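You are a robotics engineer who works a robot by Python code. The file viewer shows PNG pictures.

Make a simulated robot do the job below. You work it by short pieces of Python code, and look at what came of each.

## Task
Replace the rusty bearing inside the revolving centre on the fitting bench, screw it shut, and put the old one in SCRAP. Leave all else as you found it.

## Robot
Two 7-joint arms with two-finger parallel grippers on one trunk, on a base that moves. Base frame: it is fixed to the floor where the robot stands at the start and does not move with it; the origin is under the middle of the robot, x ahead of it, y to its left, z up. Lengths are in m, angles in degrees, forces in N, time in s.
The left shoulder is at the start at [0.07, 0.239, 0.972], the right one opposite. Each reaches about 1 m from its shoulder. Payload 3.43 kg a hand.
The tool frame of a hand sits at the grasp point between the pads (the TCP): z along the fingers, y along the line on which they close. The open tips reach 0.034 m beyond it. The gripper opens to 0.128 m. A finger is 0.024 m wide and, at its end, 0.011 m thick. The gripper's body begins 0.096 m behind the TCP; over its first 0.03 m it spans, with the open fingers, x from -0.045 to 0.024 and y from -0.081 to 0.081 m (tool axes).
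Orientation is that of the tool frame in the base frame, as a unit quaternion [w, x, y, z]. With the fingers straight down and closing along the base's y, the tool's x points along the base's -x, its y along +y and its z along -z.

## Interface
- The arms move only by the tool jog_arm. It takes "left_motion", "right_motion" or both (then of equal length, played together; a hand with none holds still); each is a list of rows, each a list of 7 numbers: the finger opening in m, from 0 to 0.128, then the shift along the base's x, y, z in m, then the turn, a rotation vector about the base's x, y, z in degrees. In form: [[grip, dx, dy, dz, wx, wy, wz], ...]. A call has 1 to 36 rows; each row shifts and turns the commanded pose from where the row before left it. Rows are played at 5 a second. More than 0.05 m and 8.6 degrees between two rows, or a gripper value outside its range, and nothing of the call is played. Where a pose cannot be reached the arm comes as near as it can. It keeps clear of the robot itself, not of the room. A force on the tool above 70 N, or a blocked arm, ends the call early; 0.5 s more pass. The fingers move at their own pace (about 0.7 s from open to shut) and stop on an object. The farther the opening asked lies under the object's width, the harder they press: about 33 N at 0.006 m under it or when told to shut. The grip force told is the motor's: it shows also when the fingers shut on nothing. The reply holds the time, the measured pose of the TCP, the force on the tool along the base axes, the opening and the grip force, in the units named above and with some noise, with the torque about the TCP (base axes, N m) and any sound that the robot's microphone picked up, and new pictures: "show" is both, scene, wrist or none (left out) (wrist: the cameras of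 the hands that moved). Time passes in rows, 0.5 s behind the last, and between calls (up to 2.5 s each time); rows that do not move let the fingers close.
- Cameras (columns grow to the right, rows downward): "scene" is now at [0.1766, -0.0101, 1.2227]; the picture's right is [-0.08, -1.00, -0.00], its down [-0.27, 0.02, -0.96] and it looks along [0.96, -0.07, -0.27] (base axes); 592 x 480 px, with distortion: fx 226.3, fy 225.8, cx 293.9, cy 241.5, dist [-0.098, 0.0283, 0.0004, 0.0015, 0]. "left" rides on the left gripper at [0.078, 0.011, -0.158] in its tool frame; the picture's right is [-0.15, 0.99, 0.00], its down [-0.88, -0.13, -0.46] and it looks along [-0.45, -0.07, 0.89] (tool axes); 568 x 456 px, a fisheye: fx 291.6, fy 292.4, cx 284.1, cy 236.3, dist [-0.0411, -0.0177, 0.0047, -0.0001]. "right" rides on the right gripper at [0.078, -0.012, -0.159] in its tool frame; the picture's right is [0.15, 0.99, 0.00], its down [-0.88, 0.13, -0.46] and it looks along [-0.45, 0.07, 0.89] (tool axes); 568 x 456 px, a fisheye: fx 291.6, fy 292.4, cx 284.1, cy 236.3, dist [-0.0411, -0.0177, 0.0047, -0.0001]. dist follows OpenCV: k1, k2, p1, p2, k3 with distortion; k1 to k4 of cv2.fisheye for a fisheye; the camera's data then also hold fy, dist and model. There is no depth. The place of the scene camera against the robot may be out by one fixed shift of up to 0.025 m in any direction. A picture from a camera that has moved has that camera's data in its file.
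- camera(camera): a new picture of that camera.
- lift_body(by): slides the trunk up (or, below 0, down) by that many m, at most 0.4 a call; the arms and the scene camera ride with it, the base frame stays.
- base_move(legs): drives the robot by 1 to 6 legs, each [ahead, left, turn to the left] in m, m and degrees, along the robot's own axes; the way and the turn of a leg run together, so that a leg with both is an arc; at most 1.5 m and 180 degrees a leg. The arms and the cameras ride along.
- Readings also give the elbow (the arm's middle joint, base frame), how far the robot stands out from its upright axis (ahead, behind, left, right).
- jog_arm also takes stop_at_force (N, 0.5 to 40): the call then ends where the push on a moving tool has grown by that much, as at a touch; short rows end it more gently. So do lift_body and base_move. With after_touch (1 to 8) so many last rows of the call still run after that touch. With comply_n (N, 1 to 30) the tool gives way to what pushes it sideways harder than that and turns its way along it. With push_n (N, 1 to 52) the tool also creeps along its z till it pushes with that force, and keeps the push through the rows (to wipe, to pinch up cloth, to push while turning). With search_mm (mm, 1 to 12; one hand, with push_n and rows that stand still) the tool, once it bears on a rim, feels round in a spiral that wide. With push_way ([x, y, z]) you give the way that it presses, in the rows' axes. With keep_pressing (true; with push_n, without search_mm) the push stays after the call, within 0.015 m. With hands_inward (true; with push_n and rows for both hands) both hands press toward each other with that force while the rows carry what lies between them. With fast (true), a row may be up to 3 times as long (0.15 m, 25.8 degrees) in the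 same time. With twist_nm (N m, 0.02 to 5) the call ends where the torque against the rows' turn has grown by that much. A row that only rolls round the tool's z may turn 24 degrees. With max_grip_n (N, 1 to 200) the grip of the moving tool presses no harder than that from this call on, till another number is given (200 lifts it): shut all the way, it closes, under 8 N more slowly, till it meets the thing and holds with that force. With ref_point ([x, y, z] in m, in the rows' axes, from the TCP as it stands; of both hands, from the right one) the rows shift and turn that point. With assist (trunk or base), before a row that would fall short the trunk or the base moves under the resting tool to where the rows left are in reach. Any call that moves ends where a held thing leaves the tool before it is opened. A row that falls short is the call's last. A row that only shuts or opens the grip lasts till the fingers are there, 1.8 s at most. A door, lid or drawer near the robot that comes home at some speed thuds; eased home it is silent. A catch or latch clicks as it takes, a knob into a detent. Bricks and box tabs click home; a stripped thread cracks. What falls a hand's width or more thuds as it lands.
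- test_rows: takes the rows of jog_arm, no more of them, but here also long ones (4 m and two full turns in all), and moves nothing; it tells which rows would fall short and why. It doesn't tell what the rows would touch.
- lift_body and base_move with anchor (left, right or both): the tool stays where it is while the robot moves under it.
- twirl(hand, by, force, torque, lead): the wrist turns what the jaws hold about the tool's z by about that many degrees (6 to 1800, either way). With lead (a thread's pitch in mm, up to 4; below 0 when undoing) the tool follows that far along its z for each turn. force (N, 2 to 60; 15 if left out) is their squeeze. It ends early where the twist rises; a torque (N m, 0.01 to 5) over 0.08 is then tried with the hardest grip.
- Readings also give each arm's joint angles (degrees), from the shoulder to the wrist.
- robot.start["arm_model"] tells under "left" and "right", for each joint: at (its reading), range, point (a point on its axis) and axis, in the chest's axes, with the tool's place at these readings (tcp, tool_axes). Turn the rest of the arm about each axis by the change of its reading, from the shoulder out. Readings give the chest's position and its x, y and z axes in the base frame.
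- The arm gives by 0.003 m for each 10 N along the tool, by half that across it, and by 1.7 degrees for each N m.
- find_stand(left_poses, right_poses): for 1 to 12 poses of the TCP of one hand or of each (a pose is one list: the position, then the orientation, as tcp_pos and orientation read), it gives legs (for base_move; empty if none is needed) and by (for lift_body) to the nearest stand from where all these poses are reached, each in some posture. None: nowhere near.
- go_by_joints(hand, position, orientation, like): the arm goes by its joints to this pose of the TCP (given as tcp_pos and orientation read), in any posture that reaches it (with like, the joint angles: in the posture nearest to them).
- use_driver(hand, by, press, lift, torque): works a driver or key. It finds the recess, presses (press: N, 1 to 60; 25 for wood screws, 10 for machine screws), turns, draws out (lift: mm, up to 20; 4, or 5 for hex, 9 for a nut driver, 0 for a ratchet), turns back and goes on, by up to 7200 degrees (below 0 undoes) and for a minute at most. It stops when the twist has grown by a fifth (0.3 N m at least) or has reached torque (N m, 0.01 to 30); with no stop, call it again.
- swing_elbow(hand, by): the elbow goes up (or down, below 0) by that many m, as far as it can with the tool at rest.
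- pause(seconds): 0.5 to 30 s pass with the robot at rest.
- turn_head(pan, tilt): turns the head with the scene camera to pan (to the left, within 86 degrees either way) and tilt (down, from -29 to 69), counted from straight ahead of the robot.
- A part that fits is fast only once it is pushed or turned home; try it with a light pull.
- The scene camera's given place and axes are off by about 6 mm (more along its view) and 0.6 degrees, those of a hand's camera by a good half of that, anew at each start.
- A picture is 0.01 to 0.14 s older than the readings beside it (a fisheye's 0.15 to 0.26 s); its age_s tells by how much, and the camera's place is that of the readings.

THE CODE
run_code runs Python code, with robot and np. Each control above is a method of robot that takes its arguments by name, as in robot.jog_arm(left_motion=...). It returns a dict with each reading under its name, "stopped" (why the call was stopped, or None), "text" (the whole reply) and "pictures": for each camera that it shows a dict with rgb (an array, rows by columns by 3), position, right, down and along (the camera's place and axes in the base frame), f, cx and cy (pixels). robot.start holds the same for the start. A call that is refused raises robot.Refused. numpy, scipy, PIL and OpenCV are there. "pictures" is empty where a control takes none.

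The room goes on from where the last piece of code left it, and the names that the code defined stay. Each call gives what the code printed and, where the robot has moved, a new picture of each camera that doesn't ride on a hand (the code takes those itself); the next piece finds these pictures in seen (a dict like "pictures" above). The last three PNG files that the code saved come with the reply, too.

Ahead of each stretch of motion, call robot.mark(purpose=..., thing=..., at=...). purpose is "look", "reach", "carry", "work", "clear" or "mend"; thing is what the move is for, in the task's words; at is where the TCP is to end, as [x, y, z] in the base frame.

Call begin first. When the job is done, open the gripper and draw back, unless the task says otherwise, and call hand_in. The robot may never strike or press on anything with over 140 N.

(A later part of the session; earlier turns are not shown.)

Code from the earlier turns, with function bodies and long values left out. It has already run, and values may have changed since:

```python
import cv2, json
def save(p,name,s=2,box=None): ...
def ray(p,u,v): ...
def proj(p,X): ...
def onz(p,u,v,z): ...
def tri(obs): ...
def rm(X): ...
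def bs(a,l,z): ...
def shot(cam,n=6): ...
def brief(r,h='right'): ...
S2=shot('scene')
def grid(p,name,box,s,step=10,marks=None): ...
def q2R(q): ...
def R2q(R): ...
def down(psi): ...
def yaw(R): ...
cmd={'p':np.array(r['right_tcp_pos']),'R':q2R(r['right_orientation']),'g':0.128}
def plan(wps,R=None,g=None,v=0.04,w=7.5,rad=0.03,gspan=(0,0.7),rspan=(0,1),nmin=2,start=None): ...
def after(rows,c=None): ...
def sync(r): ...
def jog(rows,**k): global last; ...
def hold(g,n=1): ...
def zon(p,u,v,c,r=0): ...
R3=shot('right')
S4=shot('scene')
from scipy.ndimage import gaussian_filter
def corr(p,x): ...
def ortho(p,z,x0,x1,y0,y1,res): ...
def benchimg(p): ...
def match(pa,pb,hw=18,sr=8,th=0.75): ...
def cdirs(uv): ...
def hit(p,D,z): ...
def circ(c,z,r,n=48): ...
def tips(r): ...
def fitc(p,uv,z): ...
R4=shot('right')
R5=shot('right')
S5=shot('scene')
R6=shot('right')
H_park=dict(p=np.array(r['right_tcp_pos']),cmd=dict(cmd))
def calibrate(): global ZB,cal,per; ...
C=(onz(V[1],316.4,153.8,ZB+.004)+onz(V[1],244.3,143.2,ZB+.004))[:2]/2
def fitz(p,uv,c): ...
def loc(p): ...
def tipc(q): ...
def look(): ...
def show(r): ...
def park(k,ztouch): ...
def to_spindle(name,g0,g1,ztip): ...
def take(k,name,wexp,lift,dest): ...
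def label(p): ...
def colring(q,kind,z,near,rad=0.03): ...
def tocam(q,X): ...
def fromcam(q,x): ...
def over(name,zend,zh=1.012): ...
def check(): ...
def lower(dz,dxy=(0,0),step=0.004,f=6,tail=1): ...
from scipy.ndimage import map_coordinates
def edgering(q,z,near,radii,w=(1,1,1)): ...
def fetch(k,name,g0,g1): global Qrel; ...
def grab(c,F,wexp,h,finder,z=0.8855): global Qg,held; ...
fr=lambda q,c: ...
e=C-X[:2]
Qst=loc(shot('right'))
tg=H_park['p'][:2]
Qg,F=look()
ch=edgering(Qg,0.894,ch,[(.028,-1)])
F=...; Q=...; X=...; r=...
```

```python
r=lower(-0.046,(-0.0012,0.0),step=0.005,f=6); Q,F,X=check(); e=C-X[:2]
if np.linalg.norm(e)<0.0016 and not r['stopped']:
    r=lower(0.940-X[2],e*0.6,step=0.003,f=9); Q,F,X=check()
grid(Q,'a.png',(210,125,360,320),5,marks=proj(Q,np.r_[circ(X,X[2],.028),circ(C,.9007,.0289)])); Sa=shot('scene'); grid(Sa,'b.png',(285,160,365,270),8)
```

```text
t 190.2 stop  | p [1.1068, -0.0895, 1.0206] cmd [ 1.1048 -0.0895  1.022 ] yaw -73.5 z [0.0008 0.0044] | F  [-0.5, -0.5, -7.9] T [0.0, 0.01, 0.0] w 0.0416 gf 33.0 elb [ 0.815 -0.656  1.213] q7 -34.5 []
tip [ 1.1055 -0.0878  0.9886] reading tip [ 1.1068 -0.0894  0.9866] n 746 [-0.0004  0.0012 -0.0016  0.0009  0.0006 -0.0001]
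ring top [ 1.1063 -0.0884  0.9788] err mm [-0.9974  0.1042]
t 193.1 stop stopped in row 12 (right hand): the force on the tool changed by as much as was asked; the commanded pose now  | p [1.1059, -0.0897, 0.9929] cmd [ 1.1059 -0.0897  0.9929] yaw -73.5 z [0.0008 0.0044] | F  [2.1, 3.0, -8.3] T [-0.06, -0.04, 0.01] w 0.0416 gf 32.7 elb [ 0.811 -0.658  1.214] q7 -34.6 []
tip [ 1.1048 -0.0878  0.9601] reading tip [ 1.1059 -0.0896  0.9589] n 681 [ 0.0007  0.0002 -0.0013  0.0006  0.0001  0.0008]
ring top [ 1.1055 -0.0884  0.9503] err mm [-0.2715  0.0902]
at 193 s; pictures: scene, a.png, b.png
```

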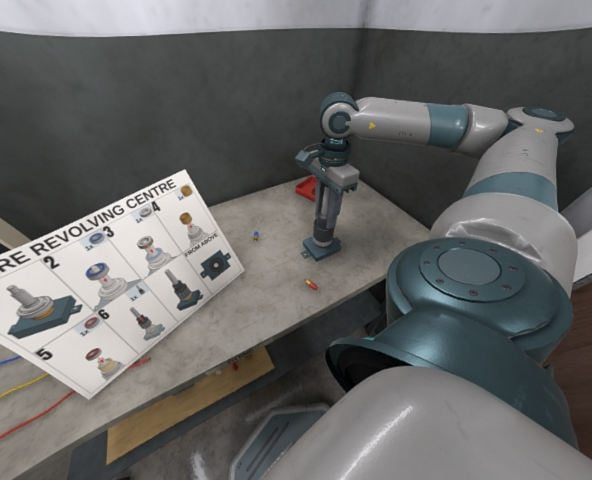

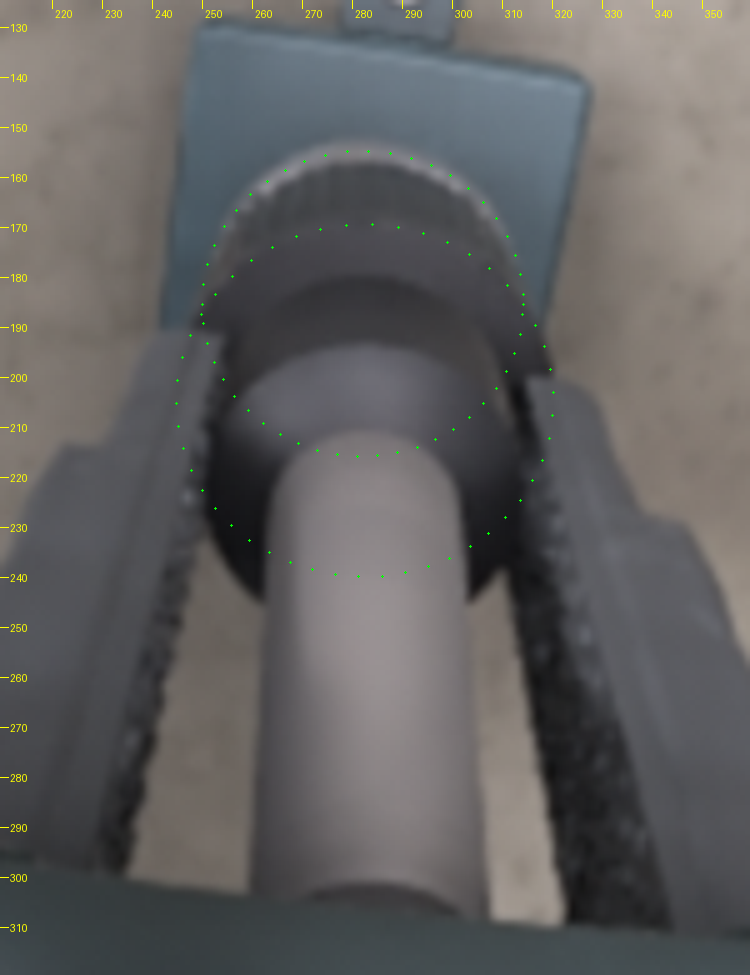

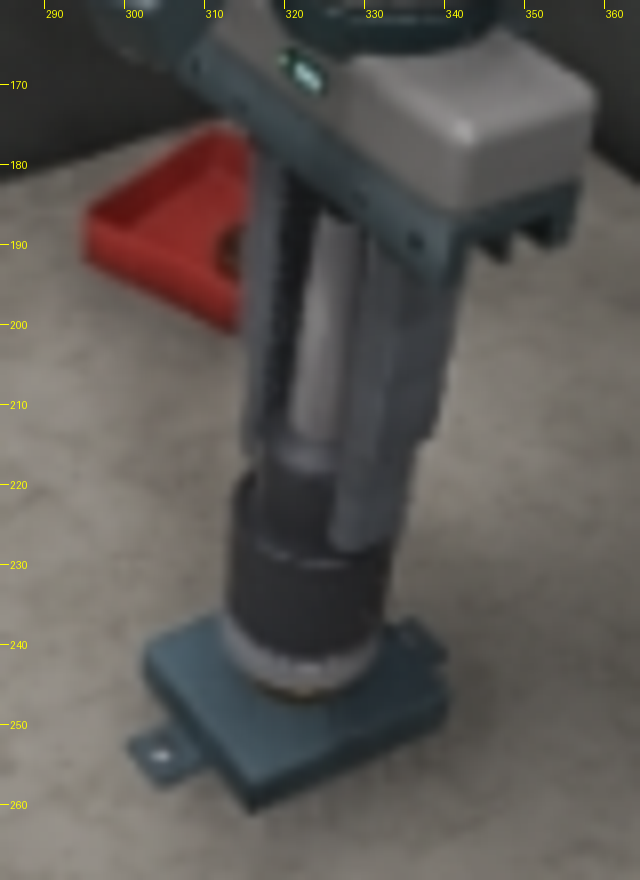

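```python
robot.mark(purpose='work',thing='housing of the revolving centre',at=[1.106,-0.0895,0.986])
r=jog([[0.03,0.0002,0.0003,-0.0015,0,0,0]]*2)
r=robot.twirl(hand='right',by=1260,force=33,torque=1.0,lead=1.5); sync(r); cmd['g']=r['right_width']; last=r; show(r); print(r['stopped'])
Q,F=look(); Sb=shot('scene')
grid(Q,'a.png',(210,125,360,320),5,marks=proj(Q,np.r_[circ(C,.943,.028),circ(C,1.0634,.0092)]))
save(np.hstack([x['rgb'][195:265,300:345] for x in(S4,S5,Sa,Sb)]),'b.png',9)
```

```text
t 193.7 stop  | p [1.1059, -0.0897, 0.9929] cmd [ 1.1063 -0.0891  0.9899] yaw -73.5 z [0.0008 0.0044] | F  [2.2, 0.2, -1.2] T [-0.12, 0.16, 0.0] w 0.0416 gf 32.9 elb [ 0.811 -0.658  1.214] q7 -34.7 []
t 244.1 stop it turns too hard, or the strokes slip, at about 0.69 N m | p [1.106, -0.0892, 0.9892] cmd [ 1.106  -0.0892  0.9892] yaw -93.2 z [0.0015 0.0014] | F [-0.69, 0.49, 0.35] [0.6, 1.0, 1.8] T [0.02, -0.01, 0.03] w 0.0641 gf 0.1 elb [ 0.81  -0.652  1.267] q7 -15.6 ['fingers rolled: 1080.0', 'strokes: 9']
it turns too hard, or the strokes slip, at about 0.69 N m
tip [ 1.1058 -0.087   0.9564] reading tip [ 1.106  -0.0892  0.9552] n 555 [-0.0004  0.0004 -0.0006  0.0009 -0.0012  0.0026]
at 244 s; pictures: scene, a.png, b.png
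```

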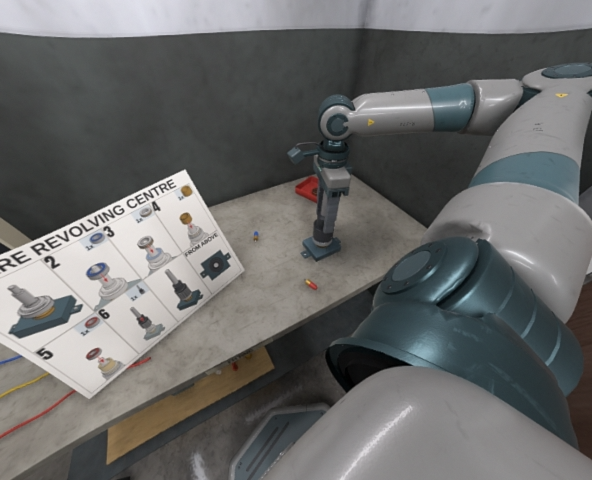

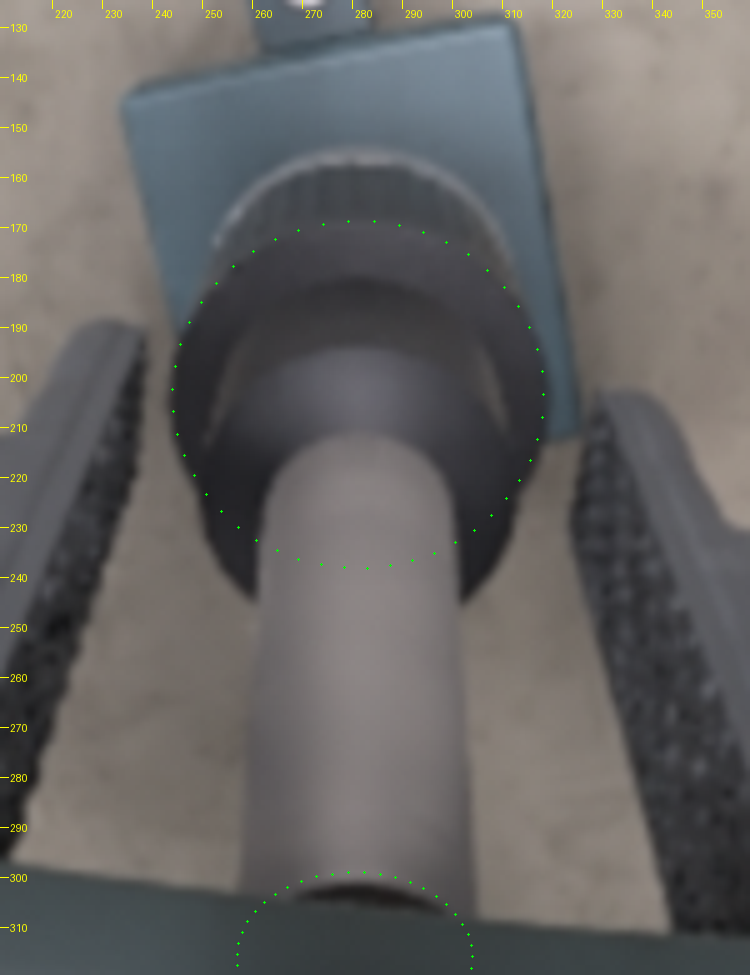

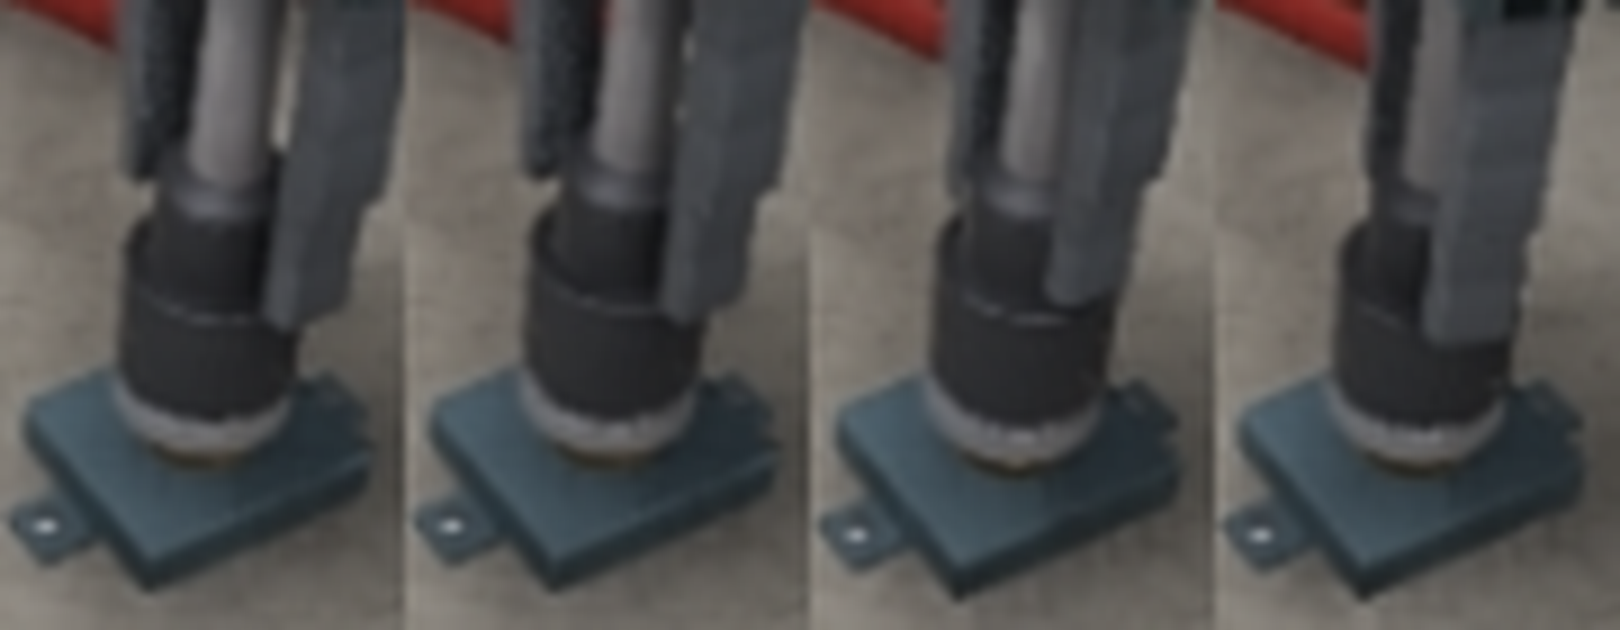

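```python
import io
def zprof(q,r,z0,z1,half=22):
    g=q['rgb'].astype(float).mean(2); a0=np.arctan2(*(q['position'][:2]-C)[::-1]); t=a0+np.radians(np.linspace(-half,half,15)); zs=np.arange(z0,z1,.0001); out=[]
    for z in zs:
        uv=proj(q,np.stack([C[0]+r*np.cos(t),C[1]+r*np.sin(t),np.full(15,z)],1)); out.append(map_coordinates(g,[uv[:,1],uv[:,0]],order=1).mean())
    return zs,np.array(out)
def zedge(q,r,z0,z1,sg,sm):
    zs,o=zprof(q,r,z0,z1); d=sg*gaussian_filter(o,sm,order=1,mode='nearest'); return round(zs[d.argmax()],4)
def heights(q): return dict(top=zedge(q,.0092,1.057,1.0705,-1,3),base=zedge(q,.012,.972,.998,1,12),neck=zedge(q,.021,.966,.992,1,18),cap=zedge(q,.0289,.88,.905,1,25))
LR={n:loc(x) for n,x in[('shut R3',R3),('shut R4',R4),('free R5',R5),('lifted R6',R6)]}
for n,q in list(LR.items())+[('now',Q)]: print(n,{k:float(v) for k,v in heights(q).items()},q['dx'])
def side(q):
    a0=np.arctan2(*(q['position'][:2]-C)[::-1]); u=np.array([-np.sin(a0),np.cos(a0),0]); s,z=np.meshgrid(np.arange(-.04,.04,.00025),np.arange(1.06,.80,-.00025))
    X=np.r_[C,0]+s.ravel()[:,None]*u; X[:,2]=z.ravel(); uv=proj(q,X).astype(np.float32); return cv2.remap(q['rgb'],uv[:,0].reshape(s.shape),uv[:,1].reshape(s.shape),cv2.INTER_CUBIC)
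save(np.hstack([side(q) for q in(LR['shut R3'],LR['shut R4'],Q,LR['free R5'])]),'a.png',1)
```

```text
shut R3 {'top': 1.0646, 'base': 0.9853, 'neck': 0.9794, 'cap': 0.8908} [ 0.0006 -0.0004  0.0016  0.0019 -0.0017  0.0007]
shut R4 {'top': 1.0643, 'base': 0.985, 'neck': 0.979, 'cap': 0.8914} [-0.0005  0.     -0.0007 -0.0001  0.      0.0017]
free R5 {'top': 1.0683, 'base': 0.9886, 'neck': 0.9826, 'cap': 0.8929} [-0.0002 -0.0013 -0.0024 -0.0009  0.0004  0.0011]
lifted R6 {'top': 1.0659, 'base': 0.9946, 'neck': 0.9888, 'cap': 0.8999} [-0.0003  0.     -0.0002 -0.0004 -0.0004  0.0003]
now {'top': 1.0646, 'base': 0.9854, 'neck': 0.9794, 'cap': 0.891} [-0.0004  0.0004 -0.0006  0.0009 -0.0012  0.0026]
at 244 s; pictures: a.png
```

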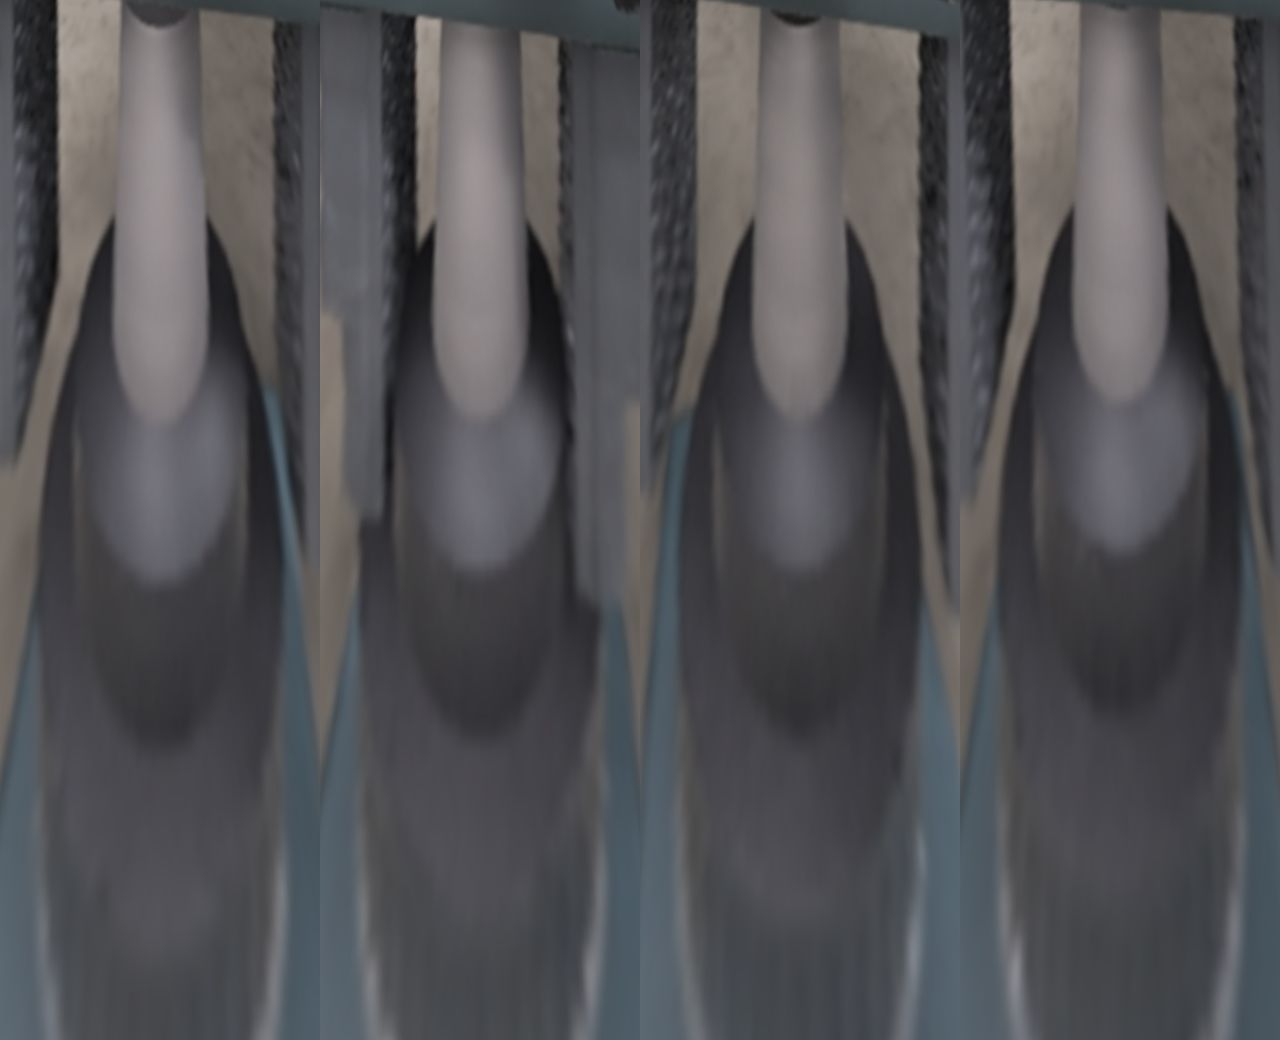

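```python
robot.mark(purpose='clear',thing='revolving centre',at=[1.06,-0.01,1.24])
r=jog(plan([[*cmd['p'][:2],1.17],[1.06,-0.01,1.24]],g=0.10,gspan=(0.1,0.7),rad=0.04,v=0.035)+hold(0.10,1))
Sf=shot('scene'); Qf=shot('right')
save(np.hstack([x['rgb'][150:305,175:370] for x in(S2,Sf)]),'a.png',4); save(Qf,'b.png',2)
save(np.hstack([x['rgb'][175:268,295:350] for x in(S2,Sf)]),'c.png',11)
```

```text
t 246.7 stop  | p [1.0594, -0.0083, 1.2413] cmd [ 1.06 -0.01  1.24] yaw -93.2 z [ 0.0011 -0.0099] | F  [-0.2, 0.2, 0.1] T [0.04, 0.01, -0.03] w 0.0986 gf 0.1 elb [ 0.803 -0.574  1.446] q7 -13.7 []
at 247 s; pictures: scene, a.png, b.png, c.png
```

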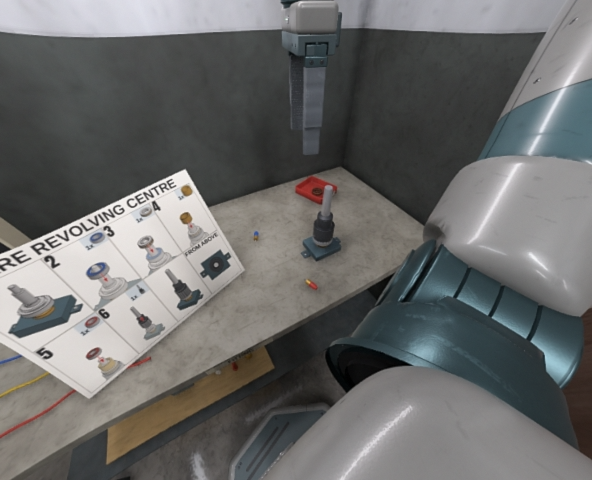

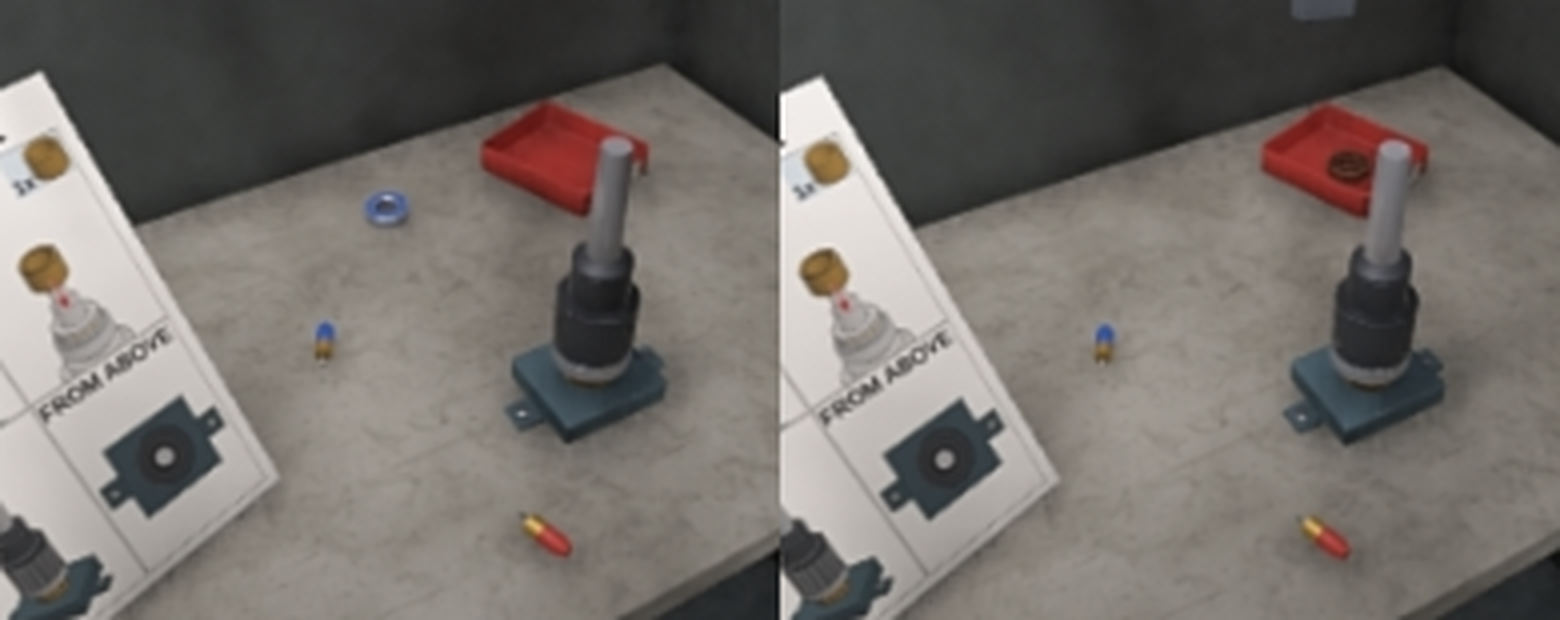

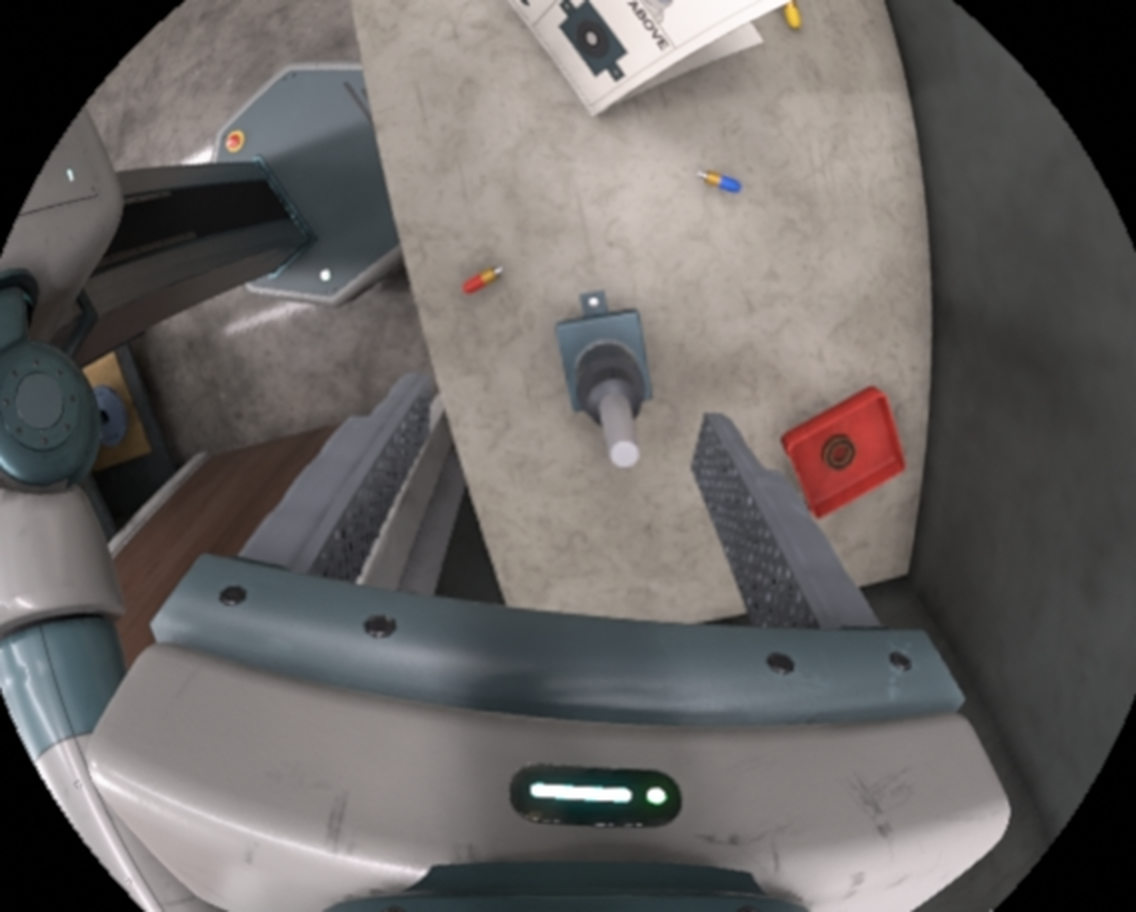

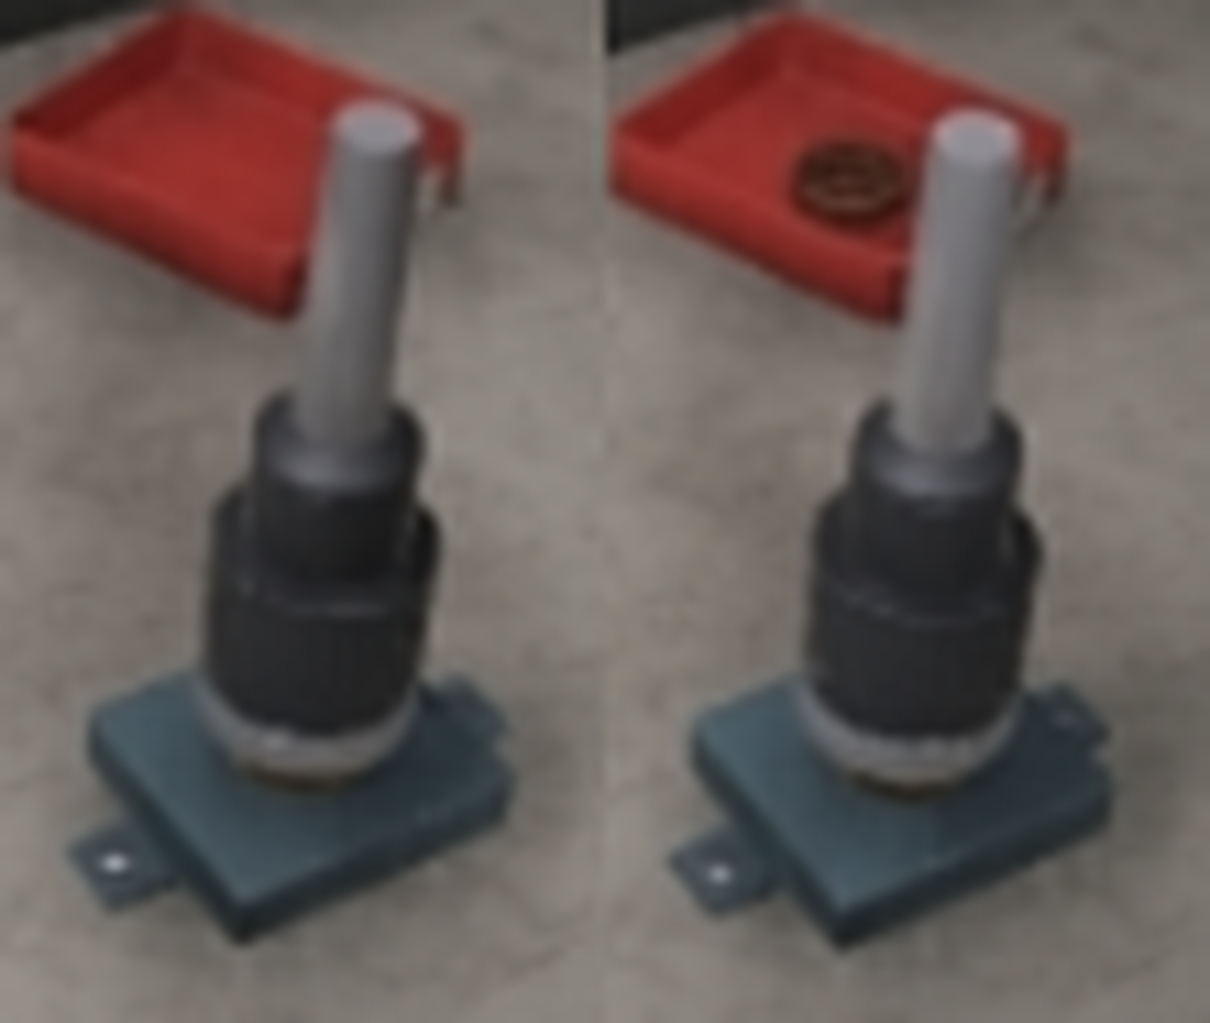

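Request:
hand_in()

```text
Handed in.
```

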